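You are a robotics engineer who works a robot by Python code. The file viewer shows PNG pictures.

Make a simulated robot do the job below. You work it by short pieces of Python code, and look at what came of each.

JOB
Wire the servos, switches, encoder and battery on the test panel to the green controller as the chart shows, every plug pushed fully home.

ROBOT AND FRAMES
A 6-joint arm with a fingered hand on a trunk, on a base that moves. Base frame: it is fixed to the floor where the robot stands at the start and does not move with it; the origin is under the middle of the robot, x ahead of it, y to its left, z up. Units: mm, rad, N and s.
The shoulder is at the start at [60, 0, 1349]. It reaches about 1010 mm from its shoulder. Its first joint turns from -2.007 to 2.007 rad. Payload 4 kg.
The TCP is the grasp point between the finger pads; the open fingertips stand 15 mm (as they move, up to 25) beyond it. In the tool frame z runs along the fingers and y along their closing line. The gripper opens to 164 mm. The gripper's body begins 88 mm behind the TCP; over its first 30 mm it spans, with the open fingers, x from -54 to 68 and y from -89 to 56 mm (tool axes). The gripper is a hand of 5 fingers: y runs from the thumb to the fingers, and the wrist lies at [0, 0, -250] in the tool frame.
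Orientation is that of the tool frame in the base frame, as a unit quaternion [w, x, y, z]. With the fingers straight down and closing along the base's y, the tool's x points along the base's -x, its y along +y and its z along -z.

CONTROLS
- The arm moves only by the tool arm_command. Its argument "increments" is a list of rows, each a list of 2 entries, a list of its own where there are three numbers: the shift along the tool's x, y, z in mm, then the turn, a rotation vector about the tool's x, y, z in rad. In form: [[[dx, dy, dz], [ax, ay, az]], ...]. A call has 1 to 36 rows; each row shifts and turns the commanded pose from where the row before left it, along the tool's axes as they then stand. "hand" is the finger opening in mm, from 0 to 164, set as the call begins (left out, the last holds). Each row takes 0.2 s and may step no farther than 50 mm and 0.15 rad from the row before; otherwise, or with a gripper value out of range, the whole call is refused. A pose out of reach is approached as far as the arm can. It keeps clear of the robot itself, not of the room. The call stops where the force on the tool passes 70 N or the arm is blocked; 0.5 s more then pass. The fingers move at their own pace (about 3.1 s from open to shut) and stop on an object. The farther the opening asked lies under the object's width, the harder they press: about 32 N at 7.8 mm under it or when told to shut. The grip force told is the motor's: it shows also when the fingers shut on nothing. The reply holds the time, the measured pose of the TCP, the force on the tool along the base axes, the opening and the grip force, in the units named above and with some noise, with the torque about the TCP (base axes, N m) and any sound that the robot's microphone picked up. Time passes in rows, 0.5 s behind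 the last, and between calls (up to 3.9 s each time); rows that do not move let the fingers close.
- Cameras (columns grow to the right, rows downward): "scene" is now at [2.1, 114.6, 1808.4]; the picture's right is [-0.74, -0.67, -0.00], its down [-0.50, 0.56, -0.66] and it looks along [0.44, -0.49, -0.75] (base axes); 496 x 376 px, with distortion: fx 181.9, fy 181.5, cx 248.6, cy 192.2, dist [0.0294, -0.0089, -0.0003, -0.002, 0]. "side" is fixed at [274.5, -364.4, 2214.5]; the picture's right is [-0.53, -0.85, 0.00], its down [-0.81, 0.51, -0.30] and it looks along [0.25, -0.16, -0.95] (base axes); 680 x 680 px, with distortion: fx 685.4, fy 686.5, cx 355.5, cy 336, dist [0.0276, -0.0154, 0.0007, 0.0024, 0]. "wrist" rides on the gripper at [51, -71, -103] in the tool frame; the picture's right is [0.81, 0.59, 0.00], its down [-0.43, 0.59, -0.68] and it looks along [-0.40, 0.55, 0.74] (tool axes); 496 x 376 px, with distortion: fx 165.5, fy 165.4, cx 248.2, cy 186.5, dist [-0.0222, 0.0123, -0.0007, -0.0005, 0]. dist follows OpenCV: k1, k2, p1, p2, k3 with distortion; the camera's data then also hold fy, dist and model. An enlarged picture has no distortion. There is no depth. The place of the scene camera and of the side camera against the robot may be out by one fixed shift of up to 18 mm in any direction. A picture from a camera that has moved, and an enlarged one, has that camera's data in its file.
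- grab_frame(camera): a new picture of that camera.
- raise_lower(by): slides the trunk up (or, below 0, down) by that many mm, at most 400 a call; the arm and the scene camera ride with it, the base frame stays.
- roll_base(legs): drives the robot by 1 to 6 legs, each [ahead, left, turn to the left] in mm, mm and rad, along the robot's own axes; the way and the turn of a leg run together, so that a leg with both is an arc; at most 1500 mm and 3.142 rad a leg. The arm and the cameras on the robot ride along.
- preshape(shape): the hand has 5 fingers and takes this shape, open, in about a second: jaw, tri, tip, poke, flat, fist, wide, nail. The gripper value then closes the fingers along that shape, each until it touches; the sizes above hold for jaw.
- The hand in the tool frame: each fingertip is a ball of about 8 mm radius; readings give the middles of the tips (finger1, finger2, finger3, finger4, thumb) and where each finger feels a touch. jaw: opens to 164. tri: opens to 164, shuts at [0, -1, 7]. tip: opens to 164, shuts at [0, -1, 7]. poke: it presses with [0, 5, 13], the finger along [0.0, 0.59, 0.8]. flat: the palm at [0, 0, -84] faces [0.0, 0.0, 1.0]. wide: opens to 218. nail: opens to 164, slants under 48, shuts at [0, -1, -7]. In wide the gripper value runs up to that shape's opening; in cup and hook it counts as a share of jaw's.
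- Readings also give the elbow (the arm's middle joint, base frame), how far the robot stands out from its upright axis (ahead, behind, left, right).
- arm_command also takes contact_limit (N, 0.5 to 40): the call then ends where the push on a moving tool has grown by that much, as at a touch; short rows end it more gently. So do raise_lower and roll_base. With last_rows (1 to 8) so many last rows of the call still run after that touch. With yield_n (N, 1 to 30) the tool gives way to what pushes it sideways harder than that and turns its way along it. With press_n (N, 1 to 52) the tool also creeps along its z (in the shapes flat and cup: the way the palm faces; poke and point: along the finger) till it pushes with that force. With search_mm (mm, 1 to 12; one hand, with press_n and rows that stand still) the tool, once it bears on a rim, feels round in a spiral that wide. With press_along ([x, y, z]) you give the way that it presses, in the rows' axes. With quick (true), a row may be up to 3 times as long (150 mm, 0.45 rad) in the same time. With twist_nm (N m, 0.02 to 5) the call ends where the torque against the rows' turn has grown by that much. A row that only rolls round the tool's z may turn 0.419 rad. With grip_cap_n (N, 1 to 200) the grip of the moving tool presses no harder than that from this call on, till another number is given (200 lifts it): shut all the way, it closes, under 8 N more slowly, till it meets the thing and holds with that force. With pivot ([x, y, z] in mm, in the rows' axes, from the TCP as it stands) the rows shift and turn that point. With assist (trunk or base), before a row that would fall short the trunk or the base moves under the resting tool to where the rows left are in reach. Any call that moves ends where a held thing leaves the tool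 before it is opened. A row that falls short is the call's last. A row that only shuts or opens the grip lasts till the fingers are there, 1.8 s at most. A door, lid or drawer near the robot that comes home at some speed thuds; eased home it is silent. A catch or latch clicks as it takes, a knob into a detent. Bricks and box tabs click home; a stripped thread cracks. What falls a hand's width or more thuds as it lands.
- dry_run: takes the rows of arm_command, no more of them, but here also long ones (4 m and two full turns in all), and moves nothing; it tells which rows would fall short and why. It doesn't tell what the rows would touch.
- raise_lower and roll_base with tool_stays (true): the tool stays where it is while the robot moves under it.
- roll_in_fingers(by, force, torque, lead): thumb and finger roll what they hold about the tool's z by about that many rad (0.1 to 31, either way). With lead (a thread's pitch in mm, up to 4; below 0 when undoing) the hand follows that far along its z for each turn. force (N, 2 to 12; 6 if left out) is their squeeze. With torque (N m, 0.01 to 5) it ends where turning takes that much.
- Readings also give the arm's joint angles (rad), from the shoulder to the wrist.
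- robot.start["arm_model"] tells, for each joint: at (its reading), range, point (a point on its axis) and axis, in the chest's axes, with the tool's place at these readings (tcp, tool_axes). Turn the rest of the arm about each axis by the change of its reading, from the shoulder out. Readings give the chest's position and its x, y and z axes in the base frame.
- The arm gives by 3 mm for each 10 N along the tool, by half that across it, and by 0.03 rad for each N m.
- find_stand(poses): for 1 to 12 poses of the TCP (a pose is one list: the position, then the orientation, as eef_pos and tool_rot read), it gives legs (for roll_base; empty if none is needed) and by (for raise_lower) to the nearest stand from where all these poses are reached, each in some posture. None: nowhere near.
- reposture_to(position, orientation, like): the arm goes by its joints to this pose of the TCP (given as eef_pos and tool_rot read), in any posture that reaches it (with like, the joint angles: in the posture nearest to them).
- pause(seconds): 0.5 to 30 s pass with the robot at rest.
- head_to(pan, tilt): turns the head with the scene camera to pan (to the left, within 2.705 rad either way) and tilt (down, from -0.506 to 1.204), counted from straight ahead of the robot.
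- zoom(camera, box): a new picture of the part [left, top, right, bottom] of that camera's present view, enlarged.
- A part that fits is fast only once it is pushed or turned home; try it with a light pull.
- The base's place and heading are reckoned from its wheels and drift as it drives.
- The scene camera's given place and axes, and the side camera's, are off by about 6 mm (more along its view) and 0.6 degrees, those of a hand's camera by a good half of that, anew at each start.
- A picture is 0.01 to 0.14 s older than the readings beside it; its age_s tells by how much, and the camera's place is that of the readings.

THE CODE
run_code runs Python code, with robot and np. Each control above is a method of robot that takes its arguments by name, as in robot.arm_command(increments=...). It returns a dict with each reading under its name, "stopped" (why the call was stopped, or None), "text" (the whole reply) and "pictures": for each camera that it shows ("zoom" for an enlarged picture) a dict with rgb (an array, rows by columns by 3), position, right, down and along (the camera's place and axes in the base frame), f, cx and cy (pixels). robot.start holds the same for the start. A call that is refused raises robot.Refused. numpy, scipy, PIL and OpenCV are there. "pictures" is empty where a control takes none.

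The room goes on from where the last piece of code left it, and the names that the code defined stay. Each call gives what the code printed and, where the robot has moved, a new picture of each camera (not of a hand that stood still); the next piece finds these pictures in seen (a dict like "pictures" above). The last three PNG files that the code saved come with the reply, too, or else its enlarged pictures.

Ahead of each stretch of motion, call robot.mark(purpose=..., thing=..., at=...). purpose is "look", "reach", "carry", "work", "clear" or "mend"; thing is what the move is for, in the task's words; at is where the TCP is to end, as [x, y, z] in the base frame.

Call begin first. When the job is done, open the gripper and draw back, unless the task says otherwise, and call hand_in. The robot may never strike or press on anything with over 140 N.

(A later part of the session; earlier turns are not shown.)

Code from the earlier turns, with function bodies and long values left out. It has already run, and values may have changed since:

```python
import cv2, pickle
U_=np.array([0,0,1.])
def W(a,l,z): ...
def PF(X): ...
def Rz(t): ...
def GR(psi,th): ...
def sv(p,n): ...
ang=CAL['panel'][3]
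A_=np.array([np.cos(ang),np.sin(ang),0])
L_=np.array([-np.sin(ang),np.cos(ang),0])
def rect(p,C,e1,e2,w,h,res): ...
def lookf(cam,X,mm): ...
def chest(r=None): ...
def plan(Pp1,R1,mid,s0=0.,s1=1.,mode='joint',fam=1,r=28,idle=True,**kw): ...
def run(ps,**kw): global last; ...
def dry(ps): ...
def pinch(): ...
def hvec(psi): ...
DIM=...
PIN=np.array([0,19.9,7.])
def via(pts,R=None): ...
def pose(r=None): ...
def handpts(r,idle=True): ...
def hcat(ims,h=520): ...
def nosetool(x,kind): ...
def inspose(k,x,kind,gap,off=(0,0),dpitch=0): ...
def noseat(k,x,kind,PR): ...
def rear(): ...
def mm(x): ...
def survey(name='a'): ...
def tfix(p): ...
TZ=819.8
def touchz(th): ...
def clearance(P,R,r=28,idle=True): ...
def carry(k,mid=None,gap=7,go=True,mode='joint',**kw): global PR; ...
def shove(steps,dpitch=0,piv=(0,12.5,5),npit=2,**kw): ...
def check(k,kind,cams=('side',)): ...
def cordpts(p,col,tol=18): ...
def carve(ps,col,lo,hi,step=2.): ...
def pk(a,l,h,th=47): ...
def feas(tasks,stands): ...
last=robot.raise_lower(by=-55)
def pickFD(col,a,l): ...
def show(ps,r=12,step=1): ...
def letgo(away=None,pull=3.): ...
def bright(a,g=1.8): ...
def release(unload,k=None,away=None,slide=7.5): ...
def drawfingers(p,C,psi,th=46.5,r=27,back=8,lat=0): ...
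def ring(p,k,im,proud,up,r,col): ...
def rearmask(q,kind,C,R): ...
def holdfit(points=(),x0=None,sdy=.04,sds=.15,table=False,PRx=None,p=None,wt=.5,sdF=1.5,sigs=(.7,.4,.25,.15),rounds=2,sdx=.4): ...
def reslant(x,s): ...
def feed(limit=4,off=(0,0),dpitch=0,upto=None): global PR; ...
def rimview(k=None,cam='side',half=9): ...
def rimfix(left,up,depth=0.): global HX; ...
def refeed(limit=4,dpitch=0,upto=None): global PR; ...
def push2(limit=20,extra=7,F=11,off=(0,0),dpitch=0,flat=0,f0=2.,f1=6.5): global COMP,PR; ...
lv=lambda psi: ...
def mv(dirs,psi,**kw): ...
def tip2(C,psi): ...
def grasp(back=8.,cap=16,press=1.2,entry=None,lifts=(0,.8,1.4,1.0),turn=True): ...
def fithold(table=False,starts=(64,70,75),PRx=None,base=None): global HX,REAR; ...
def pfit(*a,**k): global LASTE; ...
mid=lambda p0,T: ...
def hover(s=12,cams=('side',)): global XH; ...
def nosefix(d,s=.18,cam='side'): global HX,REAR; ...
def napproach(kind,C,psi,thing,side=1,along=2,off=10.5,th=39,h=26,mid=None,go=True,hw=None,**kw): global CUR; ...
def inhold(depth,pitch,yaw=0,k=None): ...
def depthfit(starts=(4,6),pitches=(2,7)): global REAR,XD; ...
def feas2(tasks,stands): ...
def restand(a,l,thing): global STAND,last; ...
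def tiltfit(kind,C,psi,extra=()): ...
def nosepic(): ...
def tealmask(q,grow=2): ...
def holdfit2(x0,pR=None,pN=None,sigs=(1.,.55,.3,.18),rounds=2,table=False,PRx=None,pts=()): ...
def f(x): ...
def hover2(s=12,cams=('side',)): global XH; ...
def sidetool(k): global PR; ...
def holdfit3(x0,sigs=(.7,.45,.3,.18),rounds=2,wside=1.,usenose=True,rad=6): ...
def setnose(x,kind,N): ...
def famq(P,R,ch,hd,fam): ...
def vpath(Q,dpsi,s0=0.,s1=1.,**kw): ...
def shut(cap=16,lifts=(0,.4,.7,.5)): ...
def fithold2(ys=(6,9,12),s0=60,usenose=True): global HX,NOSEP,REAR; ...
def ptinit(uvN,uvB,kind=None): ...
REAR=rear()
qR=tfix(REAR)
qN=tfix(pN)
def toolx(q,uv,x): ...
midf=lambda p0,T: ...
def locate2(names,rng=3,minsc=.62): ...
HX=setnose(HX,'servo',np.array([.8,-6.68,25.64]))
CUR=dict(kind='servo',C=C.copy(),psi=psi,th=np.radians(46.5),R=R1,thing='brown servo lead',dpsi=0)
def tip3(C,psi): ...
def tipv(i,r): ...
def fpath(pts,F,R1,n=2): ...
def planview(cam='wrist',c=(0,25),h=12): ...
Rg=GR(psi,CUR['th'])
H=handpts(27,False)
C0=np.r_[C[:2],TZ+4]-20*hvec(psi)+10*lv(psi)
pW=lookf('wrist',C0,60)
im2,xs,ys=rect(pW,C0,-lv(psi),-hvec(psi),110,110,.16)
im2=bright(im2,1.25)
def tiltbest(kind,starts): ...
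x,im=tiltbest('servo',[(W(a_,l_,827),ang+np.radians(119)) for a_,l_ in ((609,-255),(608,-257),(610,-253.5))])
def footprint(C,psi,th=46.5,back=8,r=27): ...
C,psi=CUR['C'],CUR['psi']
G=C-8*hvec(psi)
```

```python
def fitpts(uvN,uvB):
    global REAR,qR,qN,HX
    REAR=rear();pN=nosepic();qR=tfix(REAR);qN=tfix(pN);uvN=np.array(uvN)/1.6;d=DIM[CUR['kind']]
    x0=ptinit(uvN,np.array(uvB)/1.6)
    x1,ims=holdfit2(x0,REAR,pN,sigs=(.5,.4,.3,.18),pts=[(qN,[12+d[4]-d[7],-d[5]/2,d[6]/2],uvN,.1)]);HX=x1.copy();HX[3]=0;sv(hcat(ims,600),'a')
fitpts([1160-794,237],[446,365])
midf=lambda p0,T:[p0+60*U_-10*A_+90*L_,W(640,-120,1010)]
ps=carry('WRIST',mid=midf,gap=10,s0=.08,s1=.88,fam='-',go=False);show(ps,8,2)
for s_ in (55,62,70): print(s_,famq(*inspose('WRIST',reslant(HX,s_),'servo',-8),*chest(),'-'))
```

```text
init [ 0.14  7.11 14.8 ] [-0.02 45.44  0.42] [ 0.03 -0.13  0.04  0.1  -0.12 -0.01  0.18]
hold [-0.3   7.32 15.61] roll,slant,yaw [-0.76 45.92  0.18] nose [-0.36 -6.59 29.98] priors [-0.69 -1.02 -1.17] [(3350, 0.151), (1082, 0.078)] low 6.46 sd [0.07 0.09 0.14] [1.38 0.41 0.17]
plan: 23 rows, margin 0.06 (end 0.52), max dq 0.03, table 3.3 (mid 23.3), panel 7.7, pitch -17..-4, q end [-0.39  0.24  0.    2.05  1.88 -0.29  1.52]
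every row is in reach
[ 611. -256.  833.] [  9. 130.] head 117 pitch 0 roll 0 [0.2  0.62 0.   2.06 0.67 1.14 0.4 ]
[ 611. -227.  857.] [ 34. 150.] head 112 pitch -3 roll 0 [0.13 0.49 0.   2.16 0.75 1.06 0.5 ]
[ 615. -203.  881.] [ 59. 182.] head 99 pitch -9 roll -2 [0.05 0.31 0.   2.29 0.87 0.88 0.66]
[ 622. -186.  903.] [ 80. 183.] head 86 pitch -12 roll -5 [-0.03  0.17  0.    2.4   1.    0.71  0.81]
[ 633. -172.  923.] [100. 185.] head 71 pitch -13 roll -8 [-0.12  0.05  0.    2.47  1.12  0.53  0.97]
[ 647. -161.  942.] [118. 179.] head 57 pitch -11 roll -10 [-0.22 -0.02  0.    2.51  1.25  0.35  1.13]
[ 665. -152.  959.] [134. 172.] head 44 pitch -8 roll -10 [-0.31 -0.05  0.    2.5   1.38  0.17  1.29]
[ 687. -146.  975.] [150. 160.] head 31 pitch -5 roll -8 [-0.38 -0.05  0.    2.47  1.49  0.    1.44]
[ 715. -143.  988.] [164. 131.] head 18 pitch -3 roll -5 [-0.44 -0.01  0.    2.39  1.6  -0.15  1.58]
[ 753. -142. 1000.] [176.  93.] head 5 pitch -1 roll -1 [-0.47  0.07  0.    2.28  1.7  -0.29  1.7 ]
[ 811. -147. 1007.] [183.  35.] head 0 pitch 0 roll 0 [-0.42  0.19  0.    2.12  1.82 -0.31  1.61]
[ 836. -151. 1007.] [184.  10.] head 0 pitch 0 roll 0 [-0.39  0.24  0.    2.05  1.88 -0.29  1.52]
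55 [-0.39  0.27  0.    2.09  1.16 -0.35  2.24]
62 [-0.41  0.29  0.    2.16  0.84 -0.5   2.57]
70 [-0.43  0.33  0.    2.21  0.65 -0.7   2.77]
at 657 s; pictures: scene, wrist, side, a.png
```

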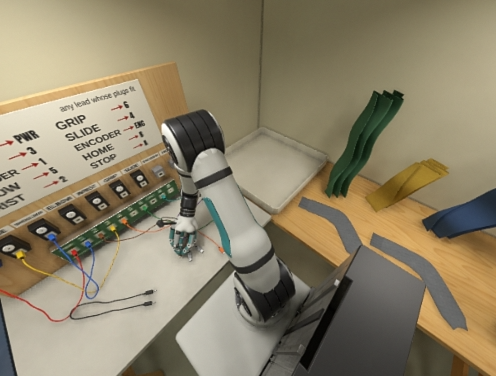

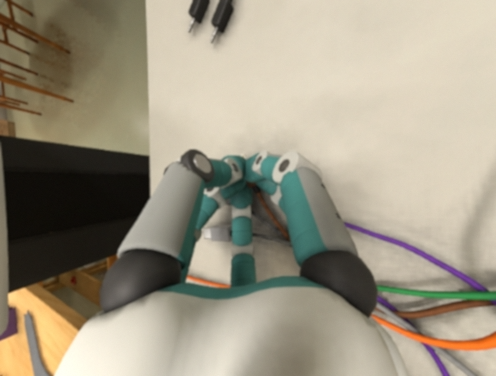

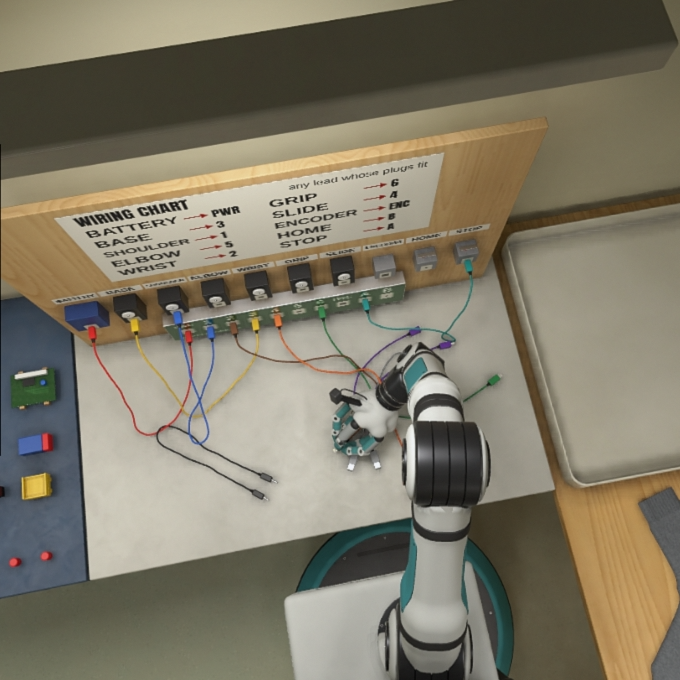

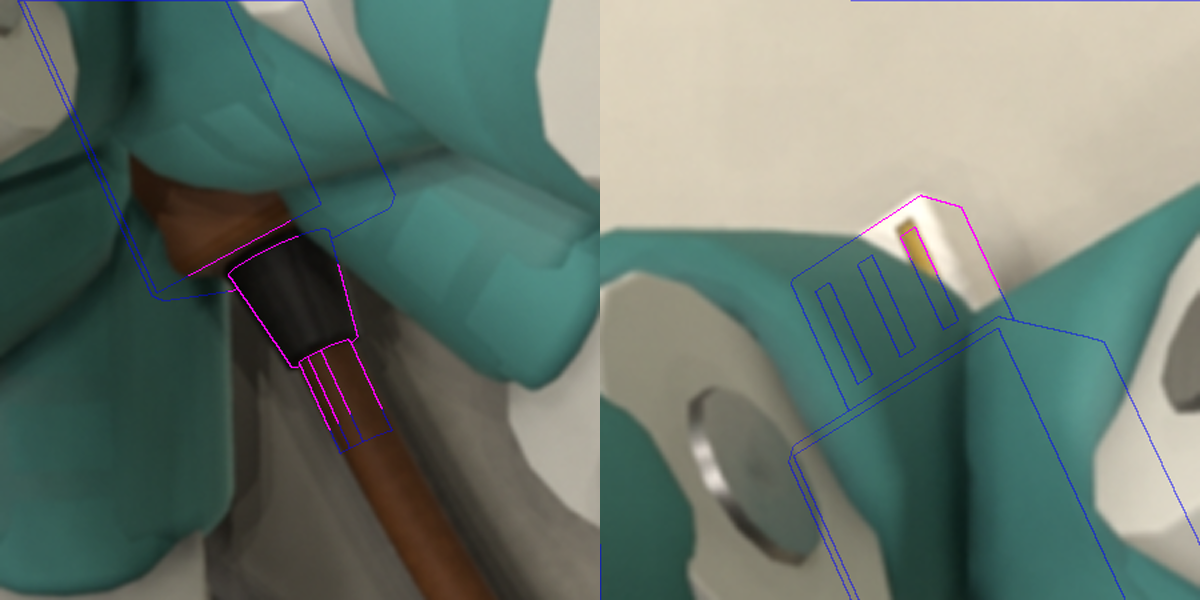

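```python
p0=pinch();R0=pose()[1];T=W(628,-85,885)
ps=plan(T,Rz(np.radians(-35))@R0,[p0+32*U_+45*L_,W(615,-130,865)],mode='joint',fam='+',idle=False,r=10,s0=.1,s1=1.,vmax=26)
if dry(ps):
    robot.mark(purpose='carry',thing='brown servo lead to socket WRIST',at=inspose('WRIST',HX,'servo',-8)[0].tolist());run(ps)
FD=survey('b')
```

```text
plan: 11 rows, margin 0.21 (end 0.21), max dq 0.01, table 4.6 (mid 13.4), panel 129.2, pitch -4..-4, q end [-0.18  0.33  0.    2.35  1.43  0.76  0.65]
every row is in reach
t 662.4 stop None tcp [629.6  -77.07 905.14] F [-0.61  0.19 -0.8 ] open 14.5 ff 15.3 q [-0.175, 0.335, 0.0, 2.353, 1.428, 0.775, 0.641]
    torque: [0.0, 0.01, -0.01]
    fingertips: [[8.0, -1.6, 1.4], [11.9, 7.9, 4.6], [-12.1, 7.5, 5.3], [-7.6, -2.2, 3.0], [-0.2, -8.4, 3.8]]
    touch: [-, [7.6, 7.5, 5.3], [-7.4, 6.2, 5.5], -, -]
0 red [893.  31.] 2
1 blk [940.  31.] 141
2 blk [629. -93.] -122
3 blk [541. -71.] -112
4 blk [ 429. -276.] 100
5 yel [ 894. -114.] -1
6 teal [ 894. -357.] 1
7 blue [938.  49.] 4
8 blue [894. -18.] 2
9 grey [ 756. -269.] -57
10 grey [657. -64.] 94
11 grey [ 417. -279.] 93
12 green [ 894. -260.] 1
13 green [ 678. -513.] -79
14 purp [ 782. -372.] -64
15 purp [ 743. -390.] -73
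16 org [ 894. -163.] 1
at 671 s; pictures: scene, wrist, side, b.png
```

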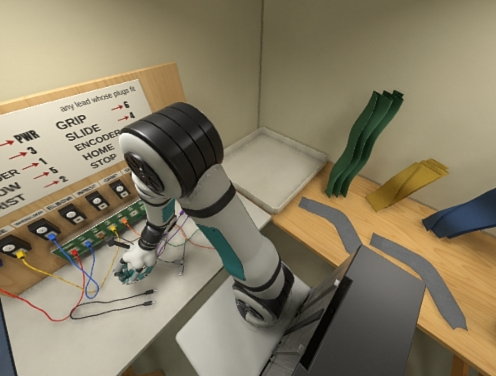

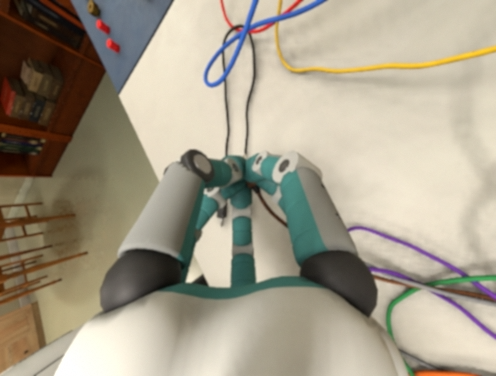

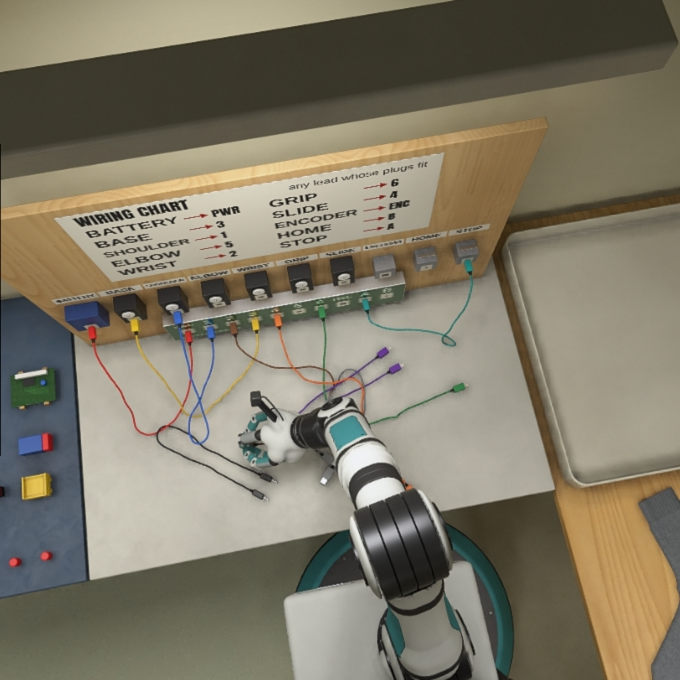

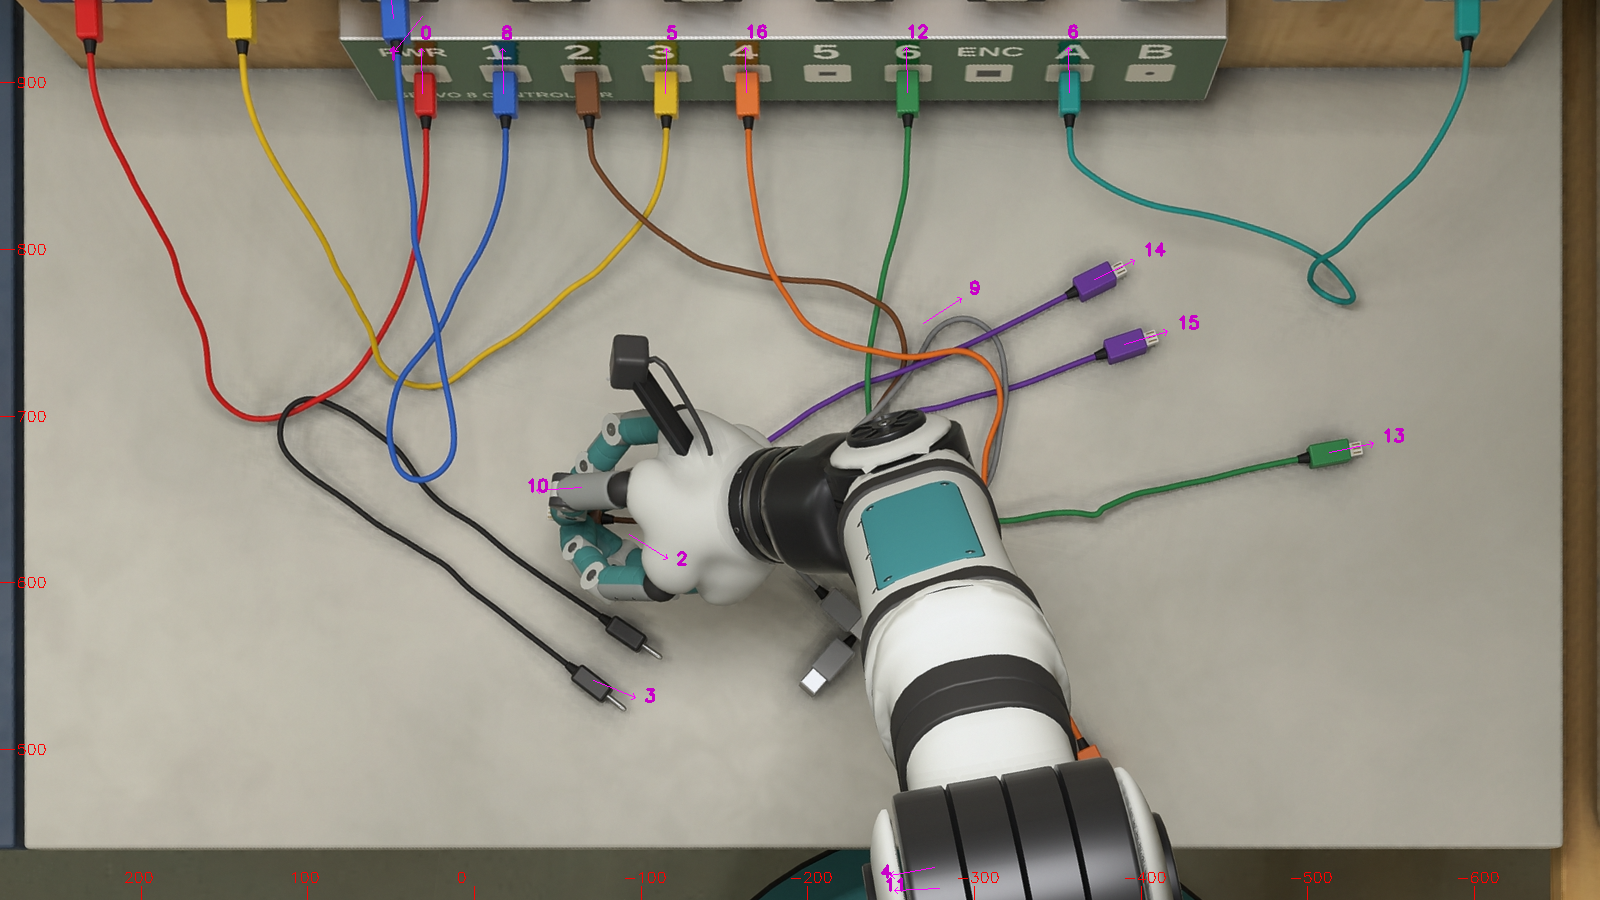

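```python
midf=lambda p0,T:[p0+75*U_+15*A_-15*L_,W(690,-150,1005)]
ps=carry('WRIST',mid=midf,gap=10,s0=0.,s1=.86,fam='-',go=False)
if min(clearance(P,R,8,False)[1] for P,R in ps)>5: ps=carry('WRIST',mid=midf,gap=10,s0=0.,s1=.86,fam='-')
sv(hcat([nosepic(),bright(lookf('side',W(700,-250,850),170)['rgb'],1.1)],800),'b')
```

```text
plan: 17 rows, margin 0.10 (end 0.52), max dq 0.02, table 60.4 (mid 82.0), panel 7.7, pitch -9..-3, q end [-0.38  0.24  0.    2.05  1.89 -0.29  1.52]
every row is in reach
plan: 17 rows, margin 0.10 (end 0.52), max dq 0.02, table 60.4 (mid 82.0), panel 7.7, pitch -9..-3, q end [-0.38  0.24  0.    2.05  1.89 -0.29  1.52]
every row is in reach
t 677.4 stop None tcp [ 844.36 -153.11 1025.35] F [ 0.02  0.22 -0.2 ] open 14.5 ff 15.8 q [-0.382, 0.241, 0.0, 2.044, 1.906, -0.288, 1.499]
    torque: [-0.01, 0.0, -0.02]
    fingertips: [[8.0, -1.6, 1.4], [11.9, 7.9, 4.6], [-12.1, 7.5, 5.3], [-7.6, -2.2, 3.0], [-0.2, -8.4, 3.8]]
    touch: [-, [7.9, 5.1, 5.4], [-7.9, 6.4, 4.5], -, -]
located by ['5', 'ENC', 'GRIP'] shift [-0.6   0.78 -0.12] turn mrad [-1.09  0.74  0.25] sd [0.28 0.22 0.55] chi 0.18
nose in, left, up [-11.08  -1.52  -1.26] yaw, pitch [-0.04 -0.25]
at 682 s; pictures: scene, wrist, side, a.png, b.png
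```

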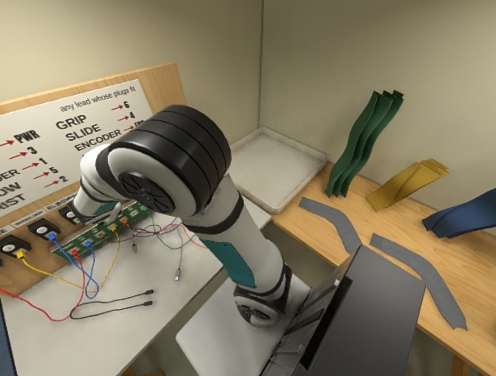

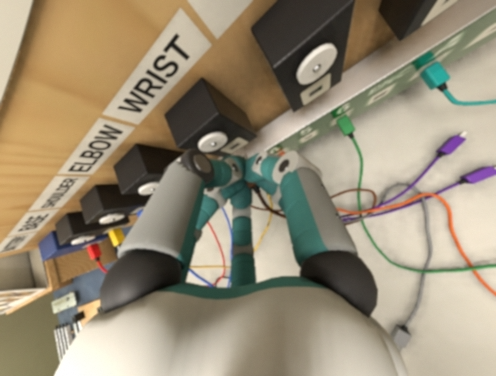

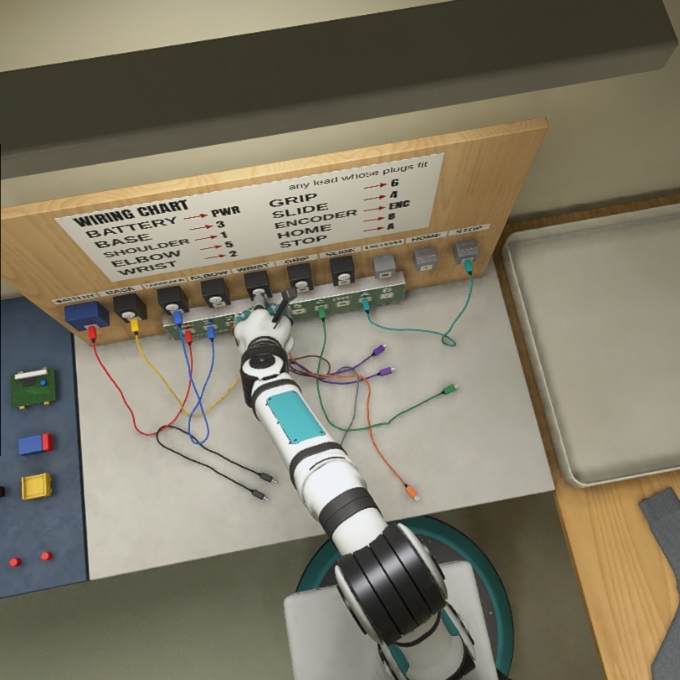

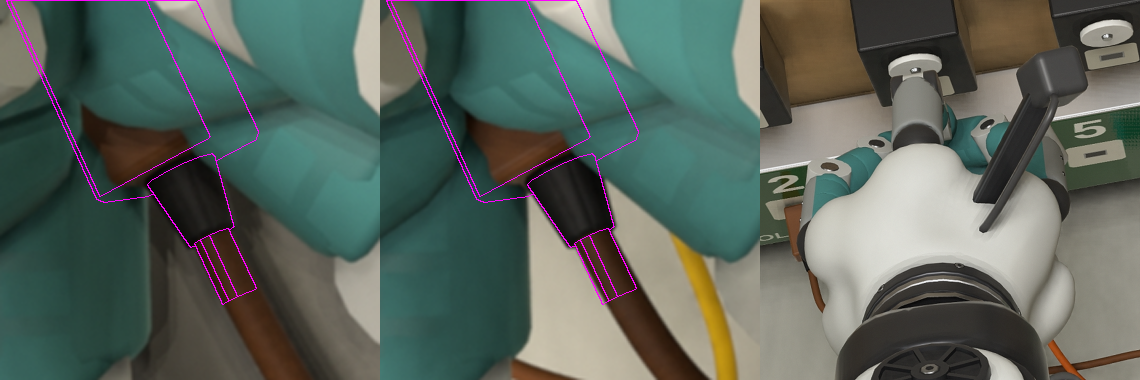

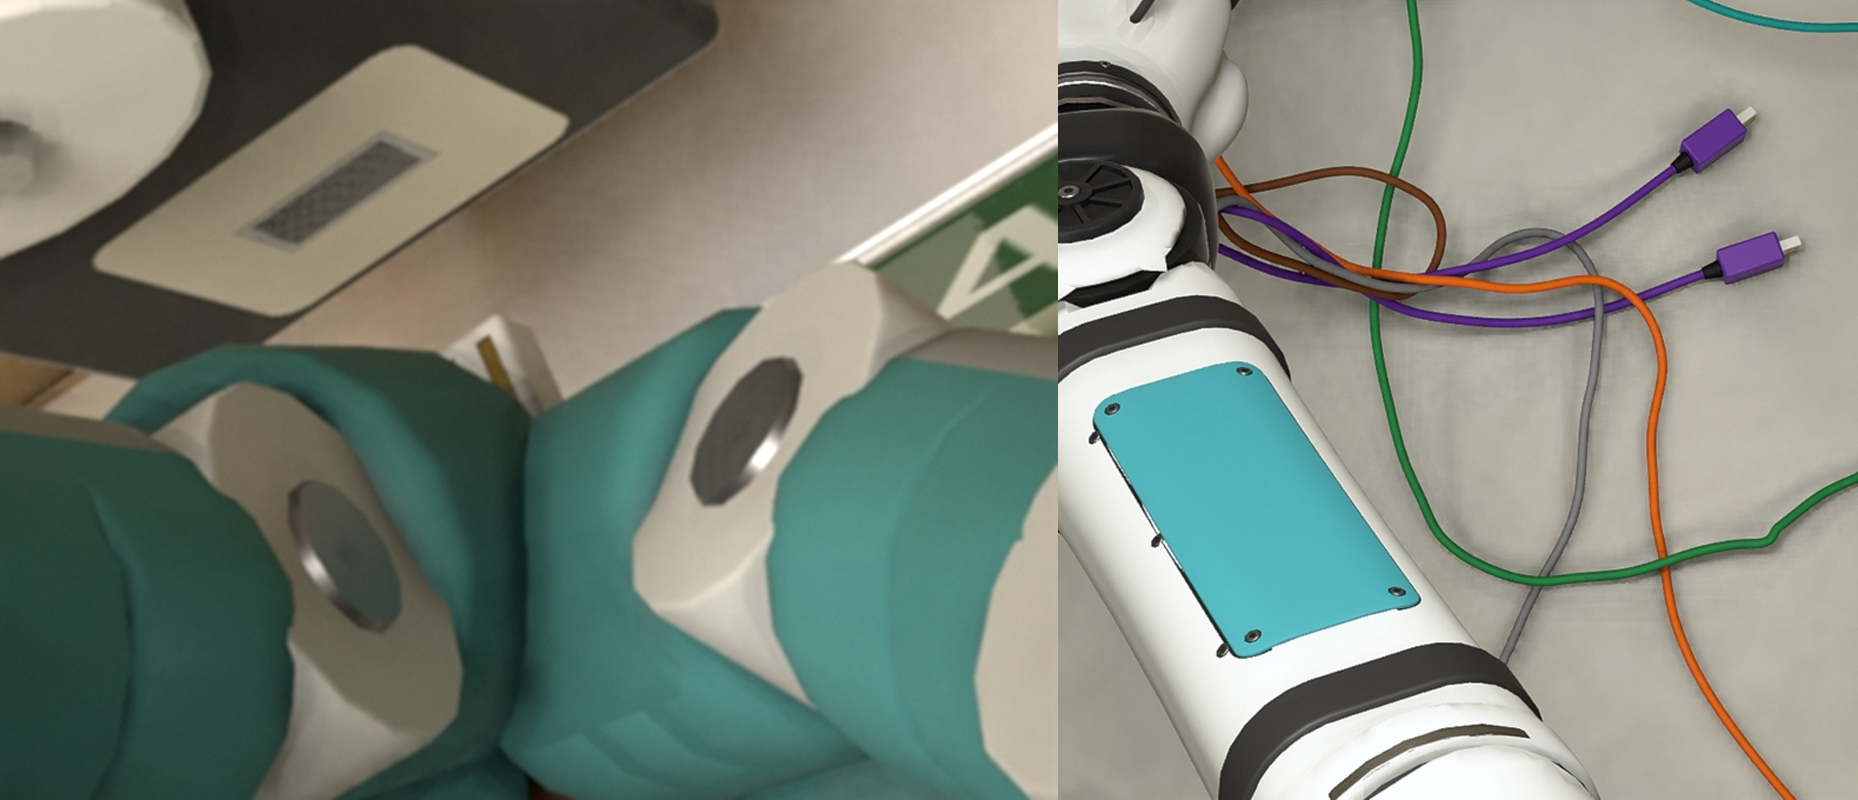

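```python
import inspect
PR=locate2(['WRIST','5','ENC','GRIP'])
XH,ims=holdfit2(HX,rear(),nosepic(),sigs=(.5,.4,.3,.18),PRx=PR)
noseat('WRIST',HX,'servo',PR);noseat('WRIST',XH,'servo',PR)
print(nosetool(HX,'servo'),nosetool(XH,'servo'),np.array(last['fingertips']))
sv(hcat(ims,600),'a')
sv(hcat([rear(),nosepic()],600),'b')
```

```text
located by [('WRIST', 0.88), ('5', 0.95), ('ENC', 0.94), ('GRIP', 0.92)] shift [-0.64  0.79 -0.18] turn mrad [-1.3   0.75  0.64] sd [0.18 0.11 0.29] res [-0.2  0.1 -0.1 -0.2 -0.1 -0.  -0.  -0.2  0.1  0.3  0.2  0. ]
hold [ 0.27  7.16 15.01] roll,slant,yaw [-2.69 50.52  1.08] nose [-0.1  -5.55 30.44] priors [0.66] [(3080, 0.171), (1331, 0.235)] low 183.04 sd [0.09 0.12 0.15] [1.36 0.4  0.21]
nose in, left, up [-11.12  -1.5   -1.32] yaw, pitch [-0.02 -0.25]
nose in, left, up [-11.51  -1.76  -2.39] yaw, pitch [ 0.87 -4.84]
[-0.36 -6.59 29.98] [-0.1  -5.55 30.44] [[  8.   -1.6   1.4]
 [ 11.9   7.9   4.6]
 [-12.1   7.5   5.3]
 [ -7.6  -2.2   3. ]
 [ -0.2  -8.4   3.8]]
at 689 s; pictures: c.png, a.png, b.png
```

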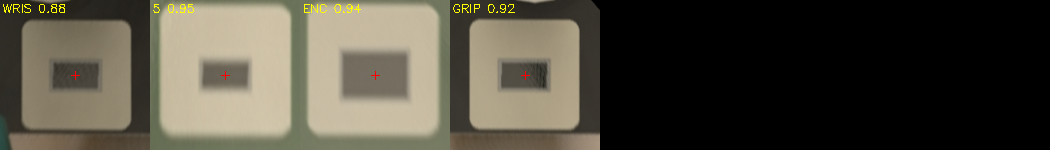

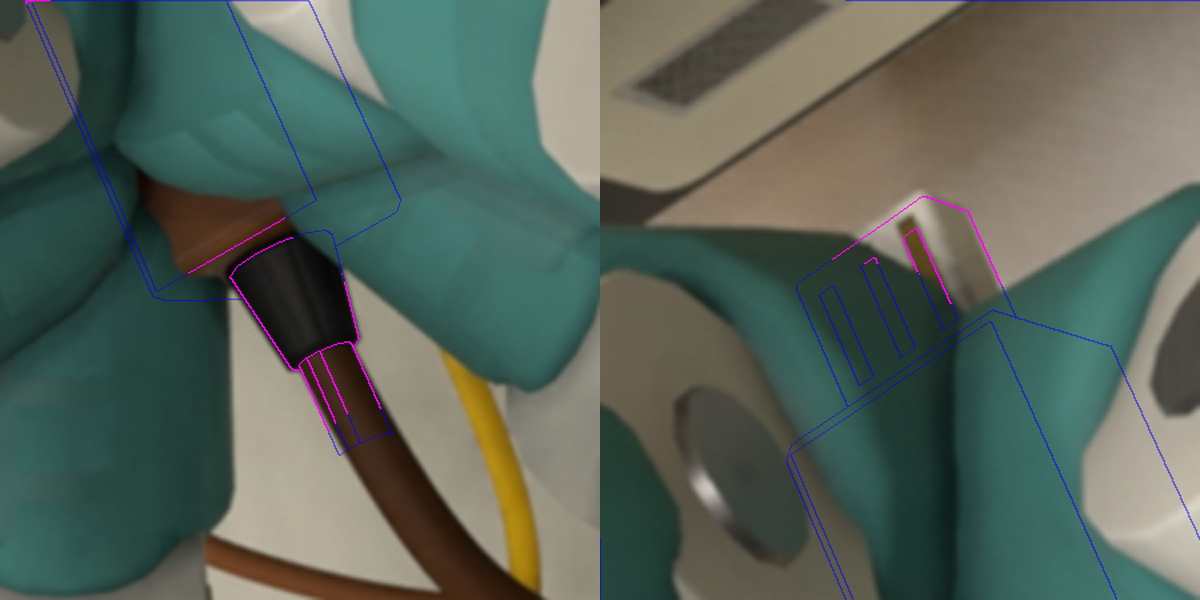

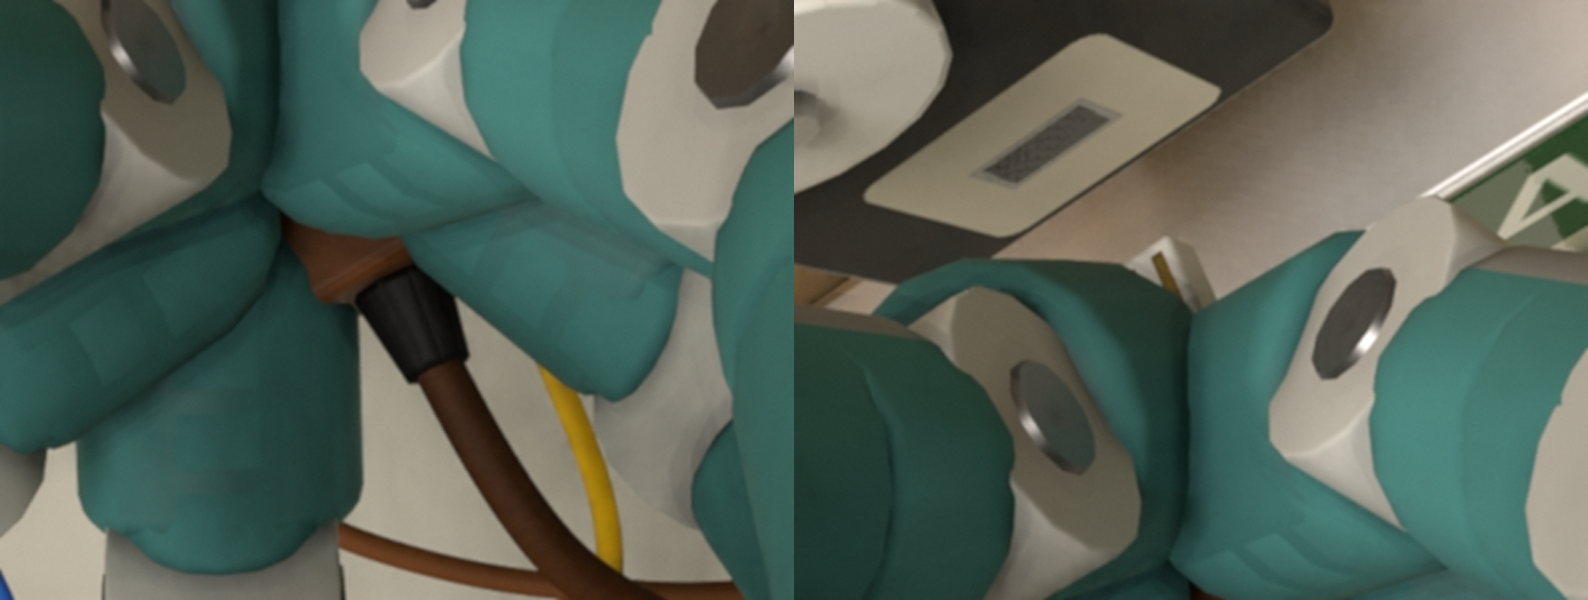

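```python
HX0=HX.copy()
fitpts([1167-794,237.5],[441,371])
print(HX0,HX,nosetool(HX0,'servo'),nosetool(HX,'servo'))
noseat('WRIST',HX,'servo',PR)
```

```text
init [ 0.17  7.33 15.02] [-0.02 47.63  0.31] [ 0.02 -0.08  0.02  0.06 -0.07 -0.01  0.13]
hold [ 0.32  7.01 14.86] roll,slant,yaw [-1.25 51.54  1.62] nose [-0.25 -5.42 30.51] priors [0.89 0.55 0.76] [(3092, 0.182), (1287, 0.22)] low 183.4 sd [0.08 0.11 0.17] [1.3  0.38 0.18]
[-0.3   7.32 15.61  0.    0.8   0.  ] [ 0.32  7.01 14.86  0.    0.9   0.03] [-0.36 -6.59 29.98] [-0.25 -5.42 30.51]
nose in, left, up [-11.55  -1.62  -2.53] yaw, pitch [ 1.41 -5.87]
at 691 s; pictures: a.png
```

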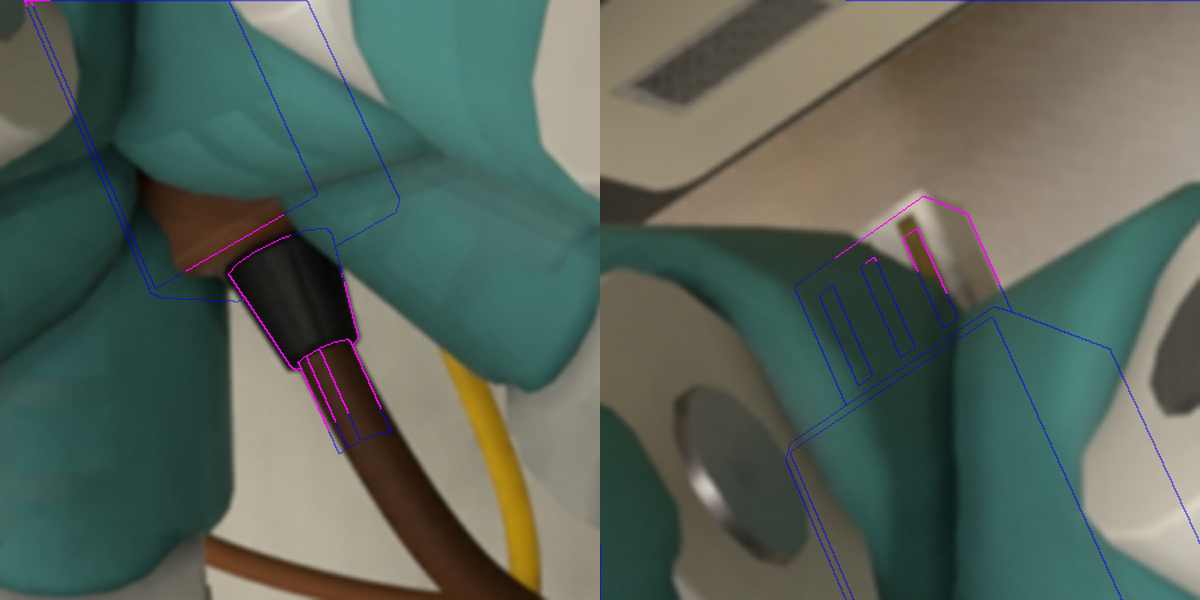

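```python
N=PR[0]+PR[1]@nosetool(HX,'servo')
ims=[]
for cam,s in (('side',35),('scene',80)):
    try:
        p=lookf(cam,N,s);ims.append(bright(p['rgb'],1.3))
    except Exception as e: print(cam,e)
sv(hcat(ims,600),'a')
```

```text
at 694 s; pictures: a.png
```

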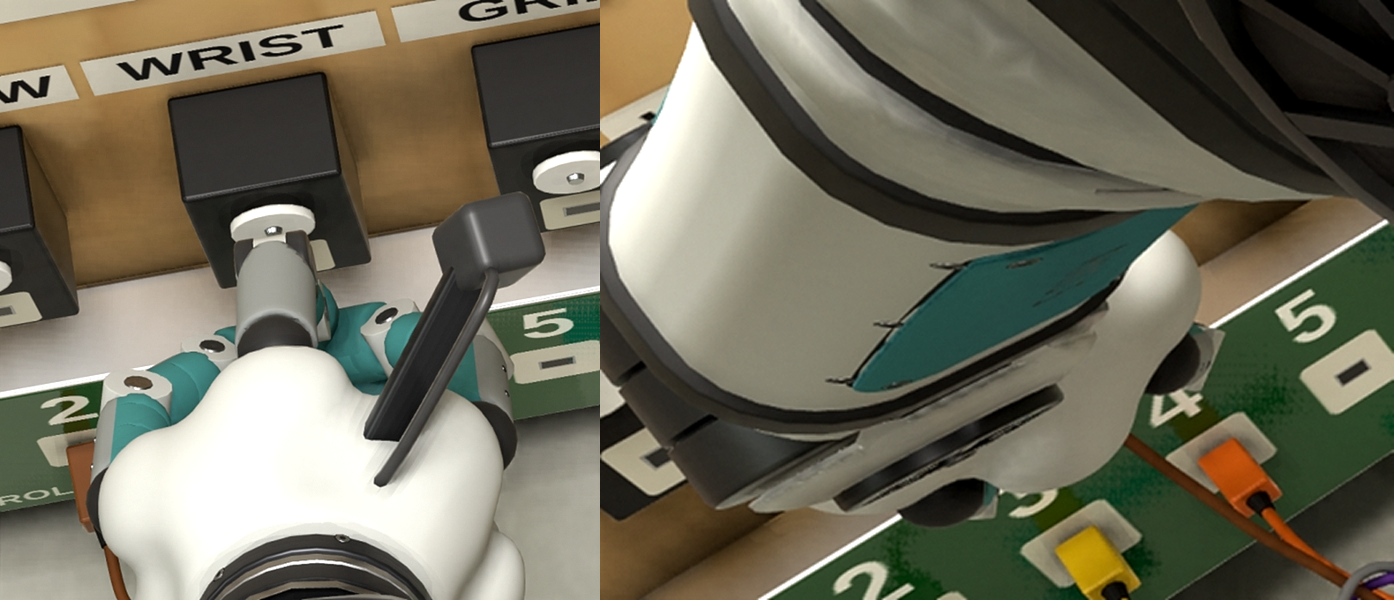

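```python
HX=np.array([.25,7.15,14.9,0,np.radians(49.5),np.radians(.8)])
HX=setnose(HX,'servo',np.array([.05,-5.92,29.8]))
print(HX)
d=feed(limit=4,dpitch=np.radians(3.5),upto=4.5)
print(last['stopped'],PF(np.array(last['ft_force'])),last['text'][-200:])
sv(hcat([rear(),nosepic()],600),'a')
```

```text
[ 0.33  7.07 14.59  0.    0.86  0.01]
nose in, left, up [-11.71  -1.91  -1.68] yaw, pitch [ 0.59 -3.82]
t 697.0 stop stopped in row 10: the force on the tool changed by as much as was asked; the commanded pose now lies on the row's line, as far along as the tool got tcp [ 855.31 -150.11 1023.52] F [-0.76  0.03 -0.9 ] open 14.5 ff 16.0 q [-0.4, 0.272, 0.0, 2.079, 1.311, -0.339, 2.108]
    torque: [0.03, 0.02, 0.04]
    fingertips: [[8.0, -1.6, 1.4], [11.9, 7.9, 4.6], [-12.1, 7.5, 5.3], [-7.6, -2.2, 3.0], [-0.2, -8.4, 3.8]]
    touch: [-, [7.9, 7.1, 4.8], [-8.0, 6.2, 5.7], -, -]
    stopped in row 10: the force on the tool changed by as much as was asked; the commanded pose now lies on the row's line, as far along as the tool got
located by ['ENC', 'GRIP'] shift [ 0.38  0.07 -0.09] turn mrad [ 0.39 -0.35  0.24] sd [0.35 0.28 0.71] chi 0.08
nose in, left, up [ 2.13  0.01 -0.1 ] yaw, pitch [-0.2   3.39]
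stopped in row 10: the force on the tool changed by as much as was asked; the commanded pose now lies on the row's line, as far along as the tool got [-0.76  0.03 -0.9 ] 0016, 0.001, 1.0]]
head pan, tilt: [-0.836, 0.846]
stopped in row 10: the force on the tool changed by as much as was asked; the commanded pose now lies on the row's line, as far along as the tool got
at 700 s; pictures: scene, wrist, side, a.png
```

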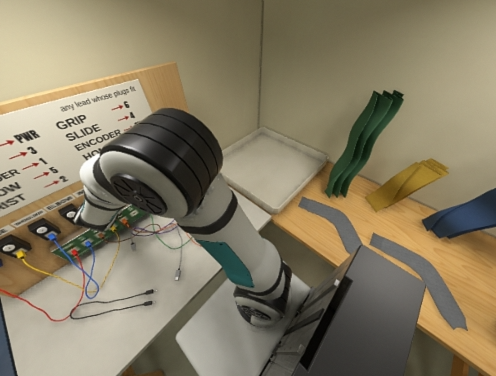

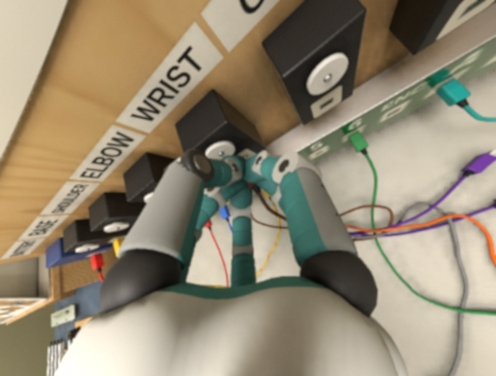

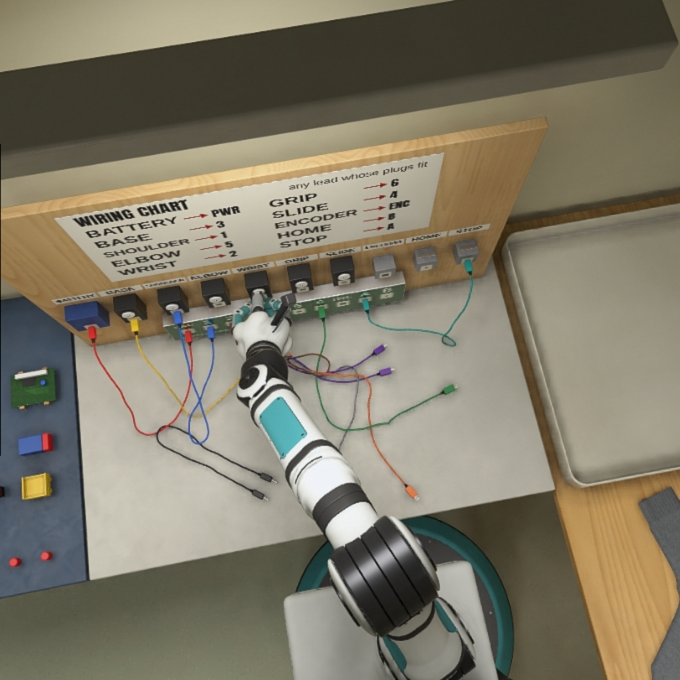

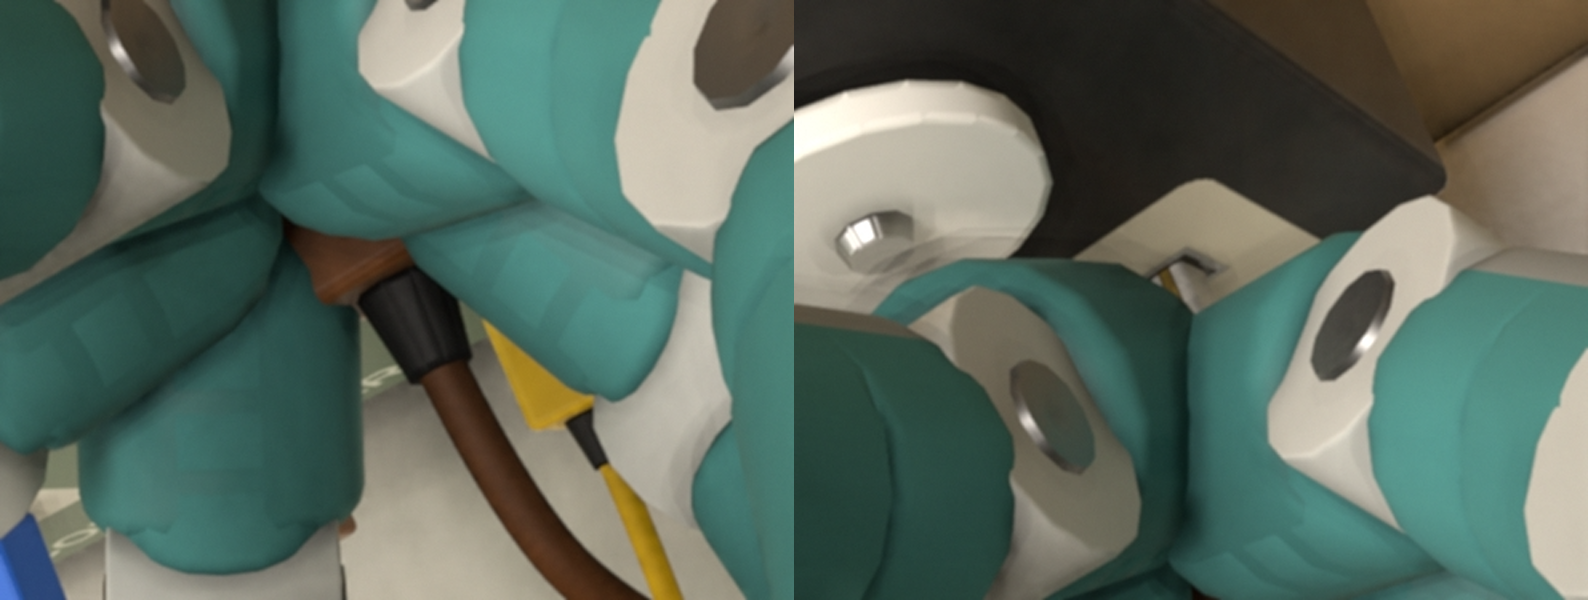

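```python
d=push2(extra=6,dpitch=np.radians(3.5),flat=np.radians(6),f0=0,f1=5)
print([l for l in last['text'].split('\n') if 'heard' in l or 'sound' in l],last['stopped'],PF(np.array(last['ft_force'])))
sv(hcat([rear(),nosepic()],600),'a')
```

```text
nose in, left, up [ 2.13  0.01 -0.1 ] yaw, pitch [-0.2   3.39]
t 703.8 stop None tcp [ 862.37 -150.24 1023.86] F [-8.83  0.68  0.6 ] open 14.5 ff 16.2 q [-0.401, 0.3, 0.0, 2.112, 0.967, -0.431, 2.443]
    torque: [0.06, 0.08, 0.01]
    fingertips: [[8.0, -1.6, 1.4], [12.1, 9.5, 4.6], [-12.1, 7.5, 5.3], [-7.6, -2.2, 3.0], [-0.2, -8.4, 3.8]]
    touch: [-, [8.4, 7.0, 5.1], [-7.7, 6.0, 4.5], -, -]
    heard: snap
located by ['ENC', 'GRIP'] shift [-0.51 -0.44  0.11] turn mrad [-0.12  0.39 -0.37] sd [0.37 0.29 0.69] chi 0.06
nose in, left, up [ 9.53 -0.5   3.34] yaw, pitch [0.16 9.31]
['heard: snap'] None [-8.83  0.68  0.6 ]
at 707 s; pictures: scene, wrist, side, a.png
```

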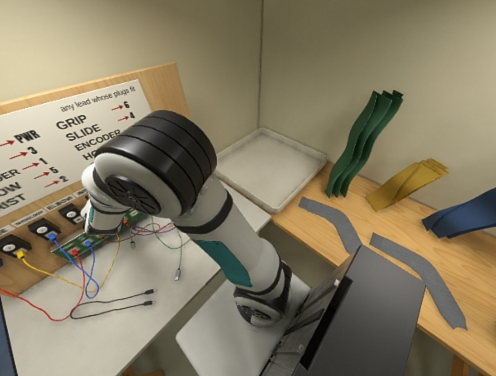

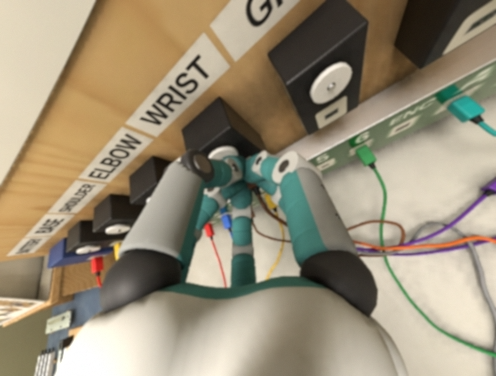

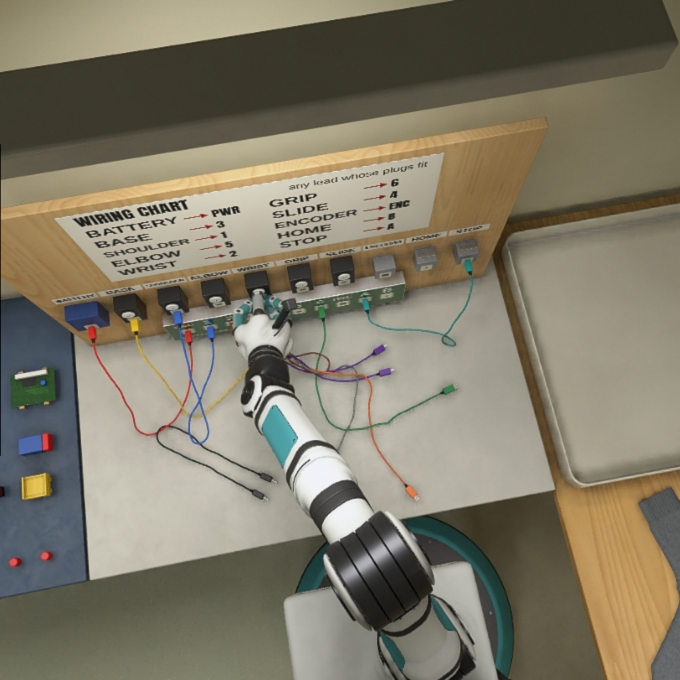

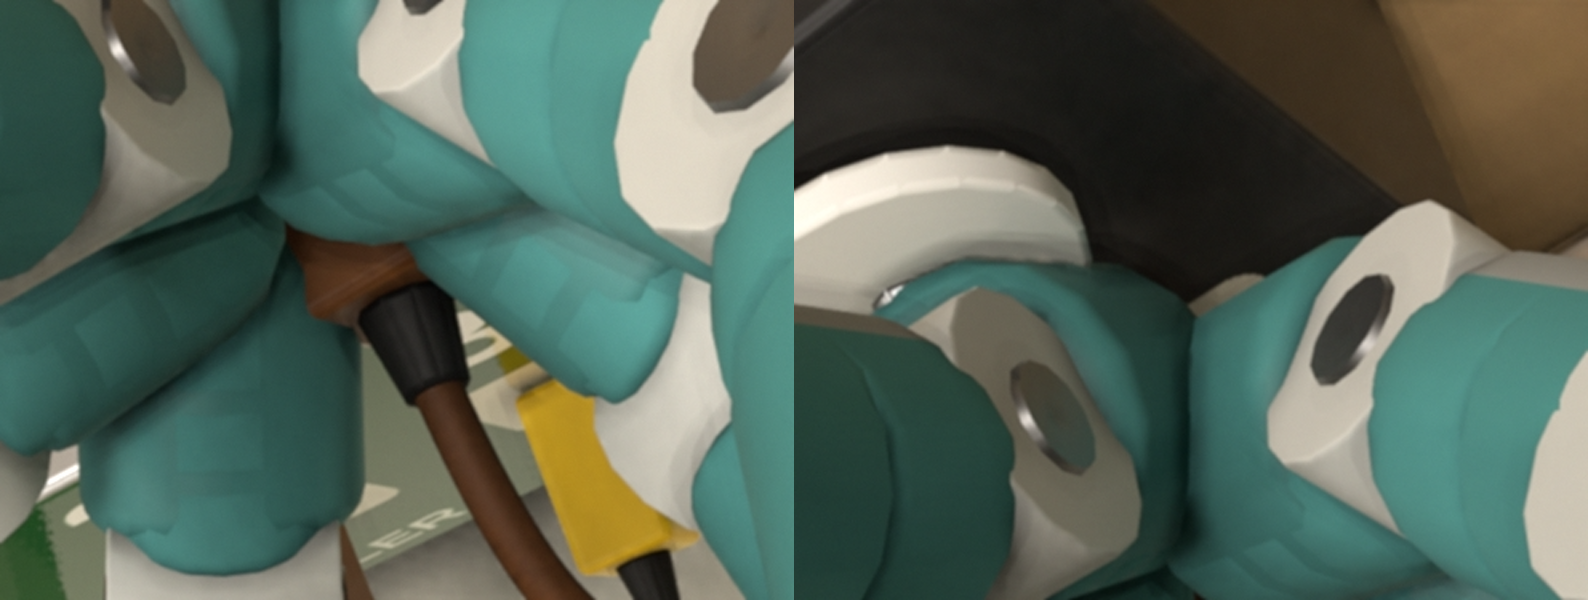

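```python
letgo(pull=1.2)
ims=check('WRIST','servo');sv(hcat(ims,500),'a')
FD=survey('b')
```

```text
t 709.5 stop None tcp [ 860.51 -149.98 1024.62] F [-0.62  1.05  0.  ] open 14.5 ff 16.5 q [-0.405, 0.293, 0.0, 2.122, 0.948, -0.438, 2.468]
    torque: [0.04, 0.0, 0.0]
    fingertips: [[8.0, -1.6, 1.4], [12.1, 9.5, 4.6], [-12.1, 7.5, 5.3], [-7.6, -2.2, 3.0], [-0.2, -8.4, 3.8]]
    touch: [-, [8.2, 7.6, 5.6], [-8.4, 6.2, 5.5], -, -]
t 711.2 stop None tcp [ 860.71 -150.59 1023.68] F [-2.47  1.41 -0.8 ] open 13.9 ff 1.3 q [-0.405, 0.293, 0.0, 2.124, 0.948, -0.44, 2.468]
    mean force: [-0.72, 1.19, -0.34]
    torque: [-0.01, 0.0, 0.02]
    fingertips: [[11.2, -2.5, 3.4], [12.7, 10.1, 6.8], [-13.0, 10.2, 7.4], [-11.2, -2.9, 4.1], [0.0, -11.4, 4.9]]
    touch: [-, [8.0, 8.1, 5.9], [-8.0, 7.6, 5.7], -, [0.3, -13.1, 6.9]]
t 713.7 stop None tcp [ 853.33 -150.15 1024.08] F [0.42 0.59 0.5 ] open 13.9 ff 0.8 q [-0.41, 0.279, 0.0, 2.145, 0.944, -0.449, 2.478]
    torque: [0.01, -0.03, 0.01]
    fingertips: [[13.4, -3.0, 6.1], [11.6, 10.5, 7.1], [-12.2, 11.7, 5.8], [-13.2, -3.7, 5.1], [-0.6, -12.9, 6.6]]
    touch: [-, [6.7, 8.8, 8.6], [-6.3, 8.6, 8.6], -, -]
t 716.8 stop None tcp [ 771.36 -149.64 1104.44] F [-0.02 -0.22 -0.5 ] open 37.0 ff 0.1 q [-0.503, -0.056, 0.0, 2.309, 1.395, -0.442, 2.051]
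    torque: [0.03, 0.01, 0.04]
    fingertips: [[25.7, -8.2, 6.7], [15.9, 21.4, 7.1], [-15.2, 22.1, 7.2], [-24.9, -7.9, 7.7], [-0.8, -26.2, 7.4]]
WRIST gap to plate 1.25 yaw, pitch [2.68 2.41] [0.44 0.14] [(5568, 0.195)]
0 red [893.  31.] 1
1 teal [ 895. -357.] 1
2 blue [939.  49.] 4
3 blue [894. -18.] -1
4 brown [ 939. -136.] 8
5 green [ 894. -260.] 1
6 green [ 678. -490.] -76
7 purp [ 789. -366.] -69
8 purp [ 739. -367.] -84
9 org [ 489. -371.] -150
at 717 s; pictures: scene, wrist, side, a.png, b.png
```

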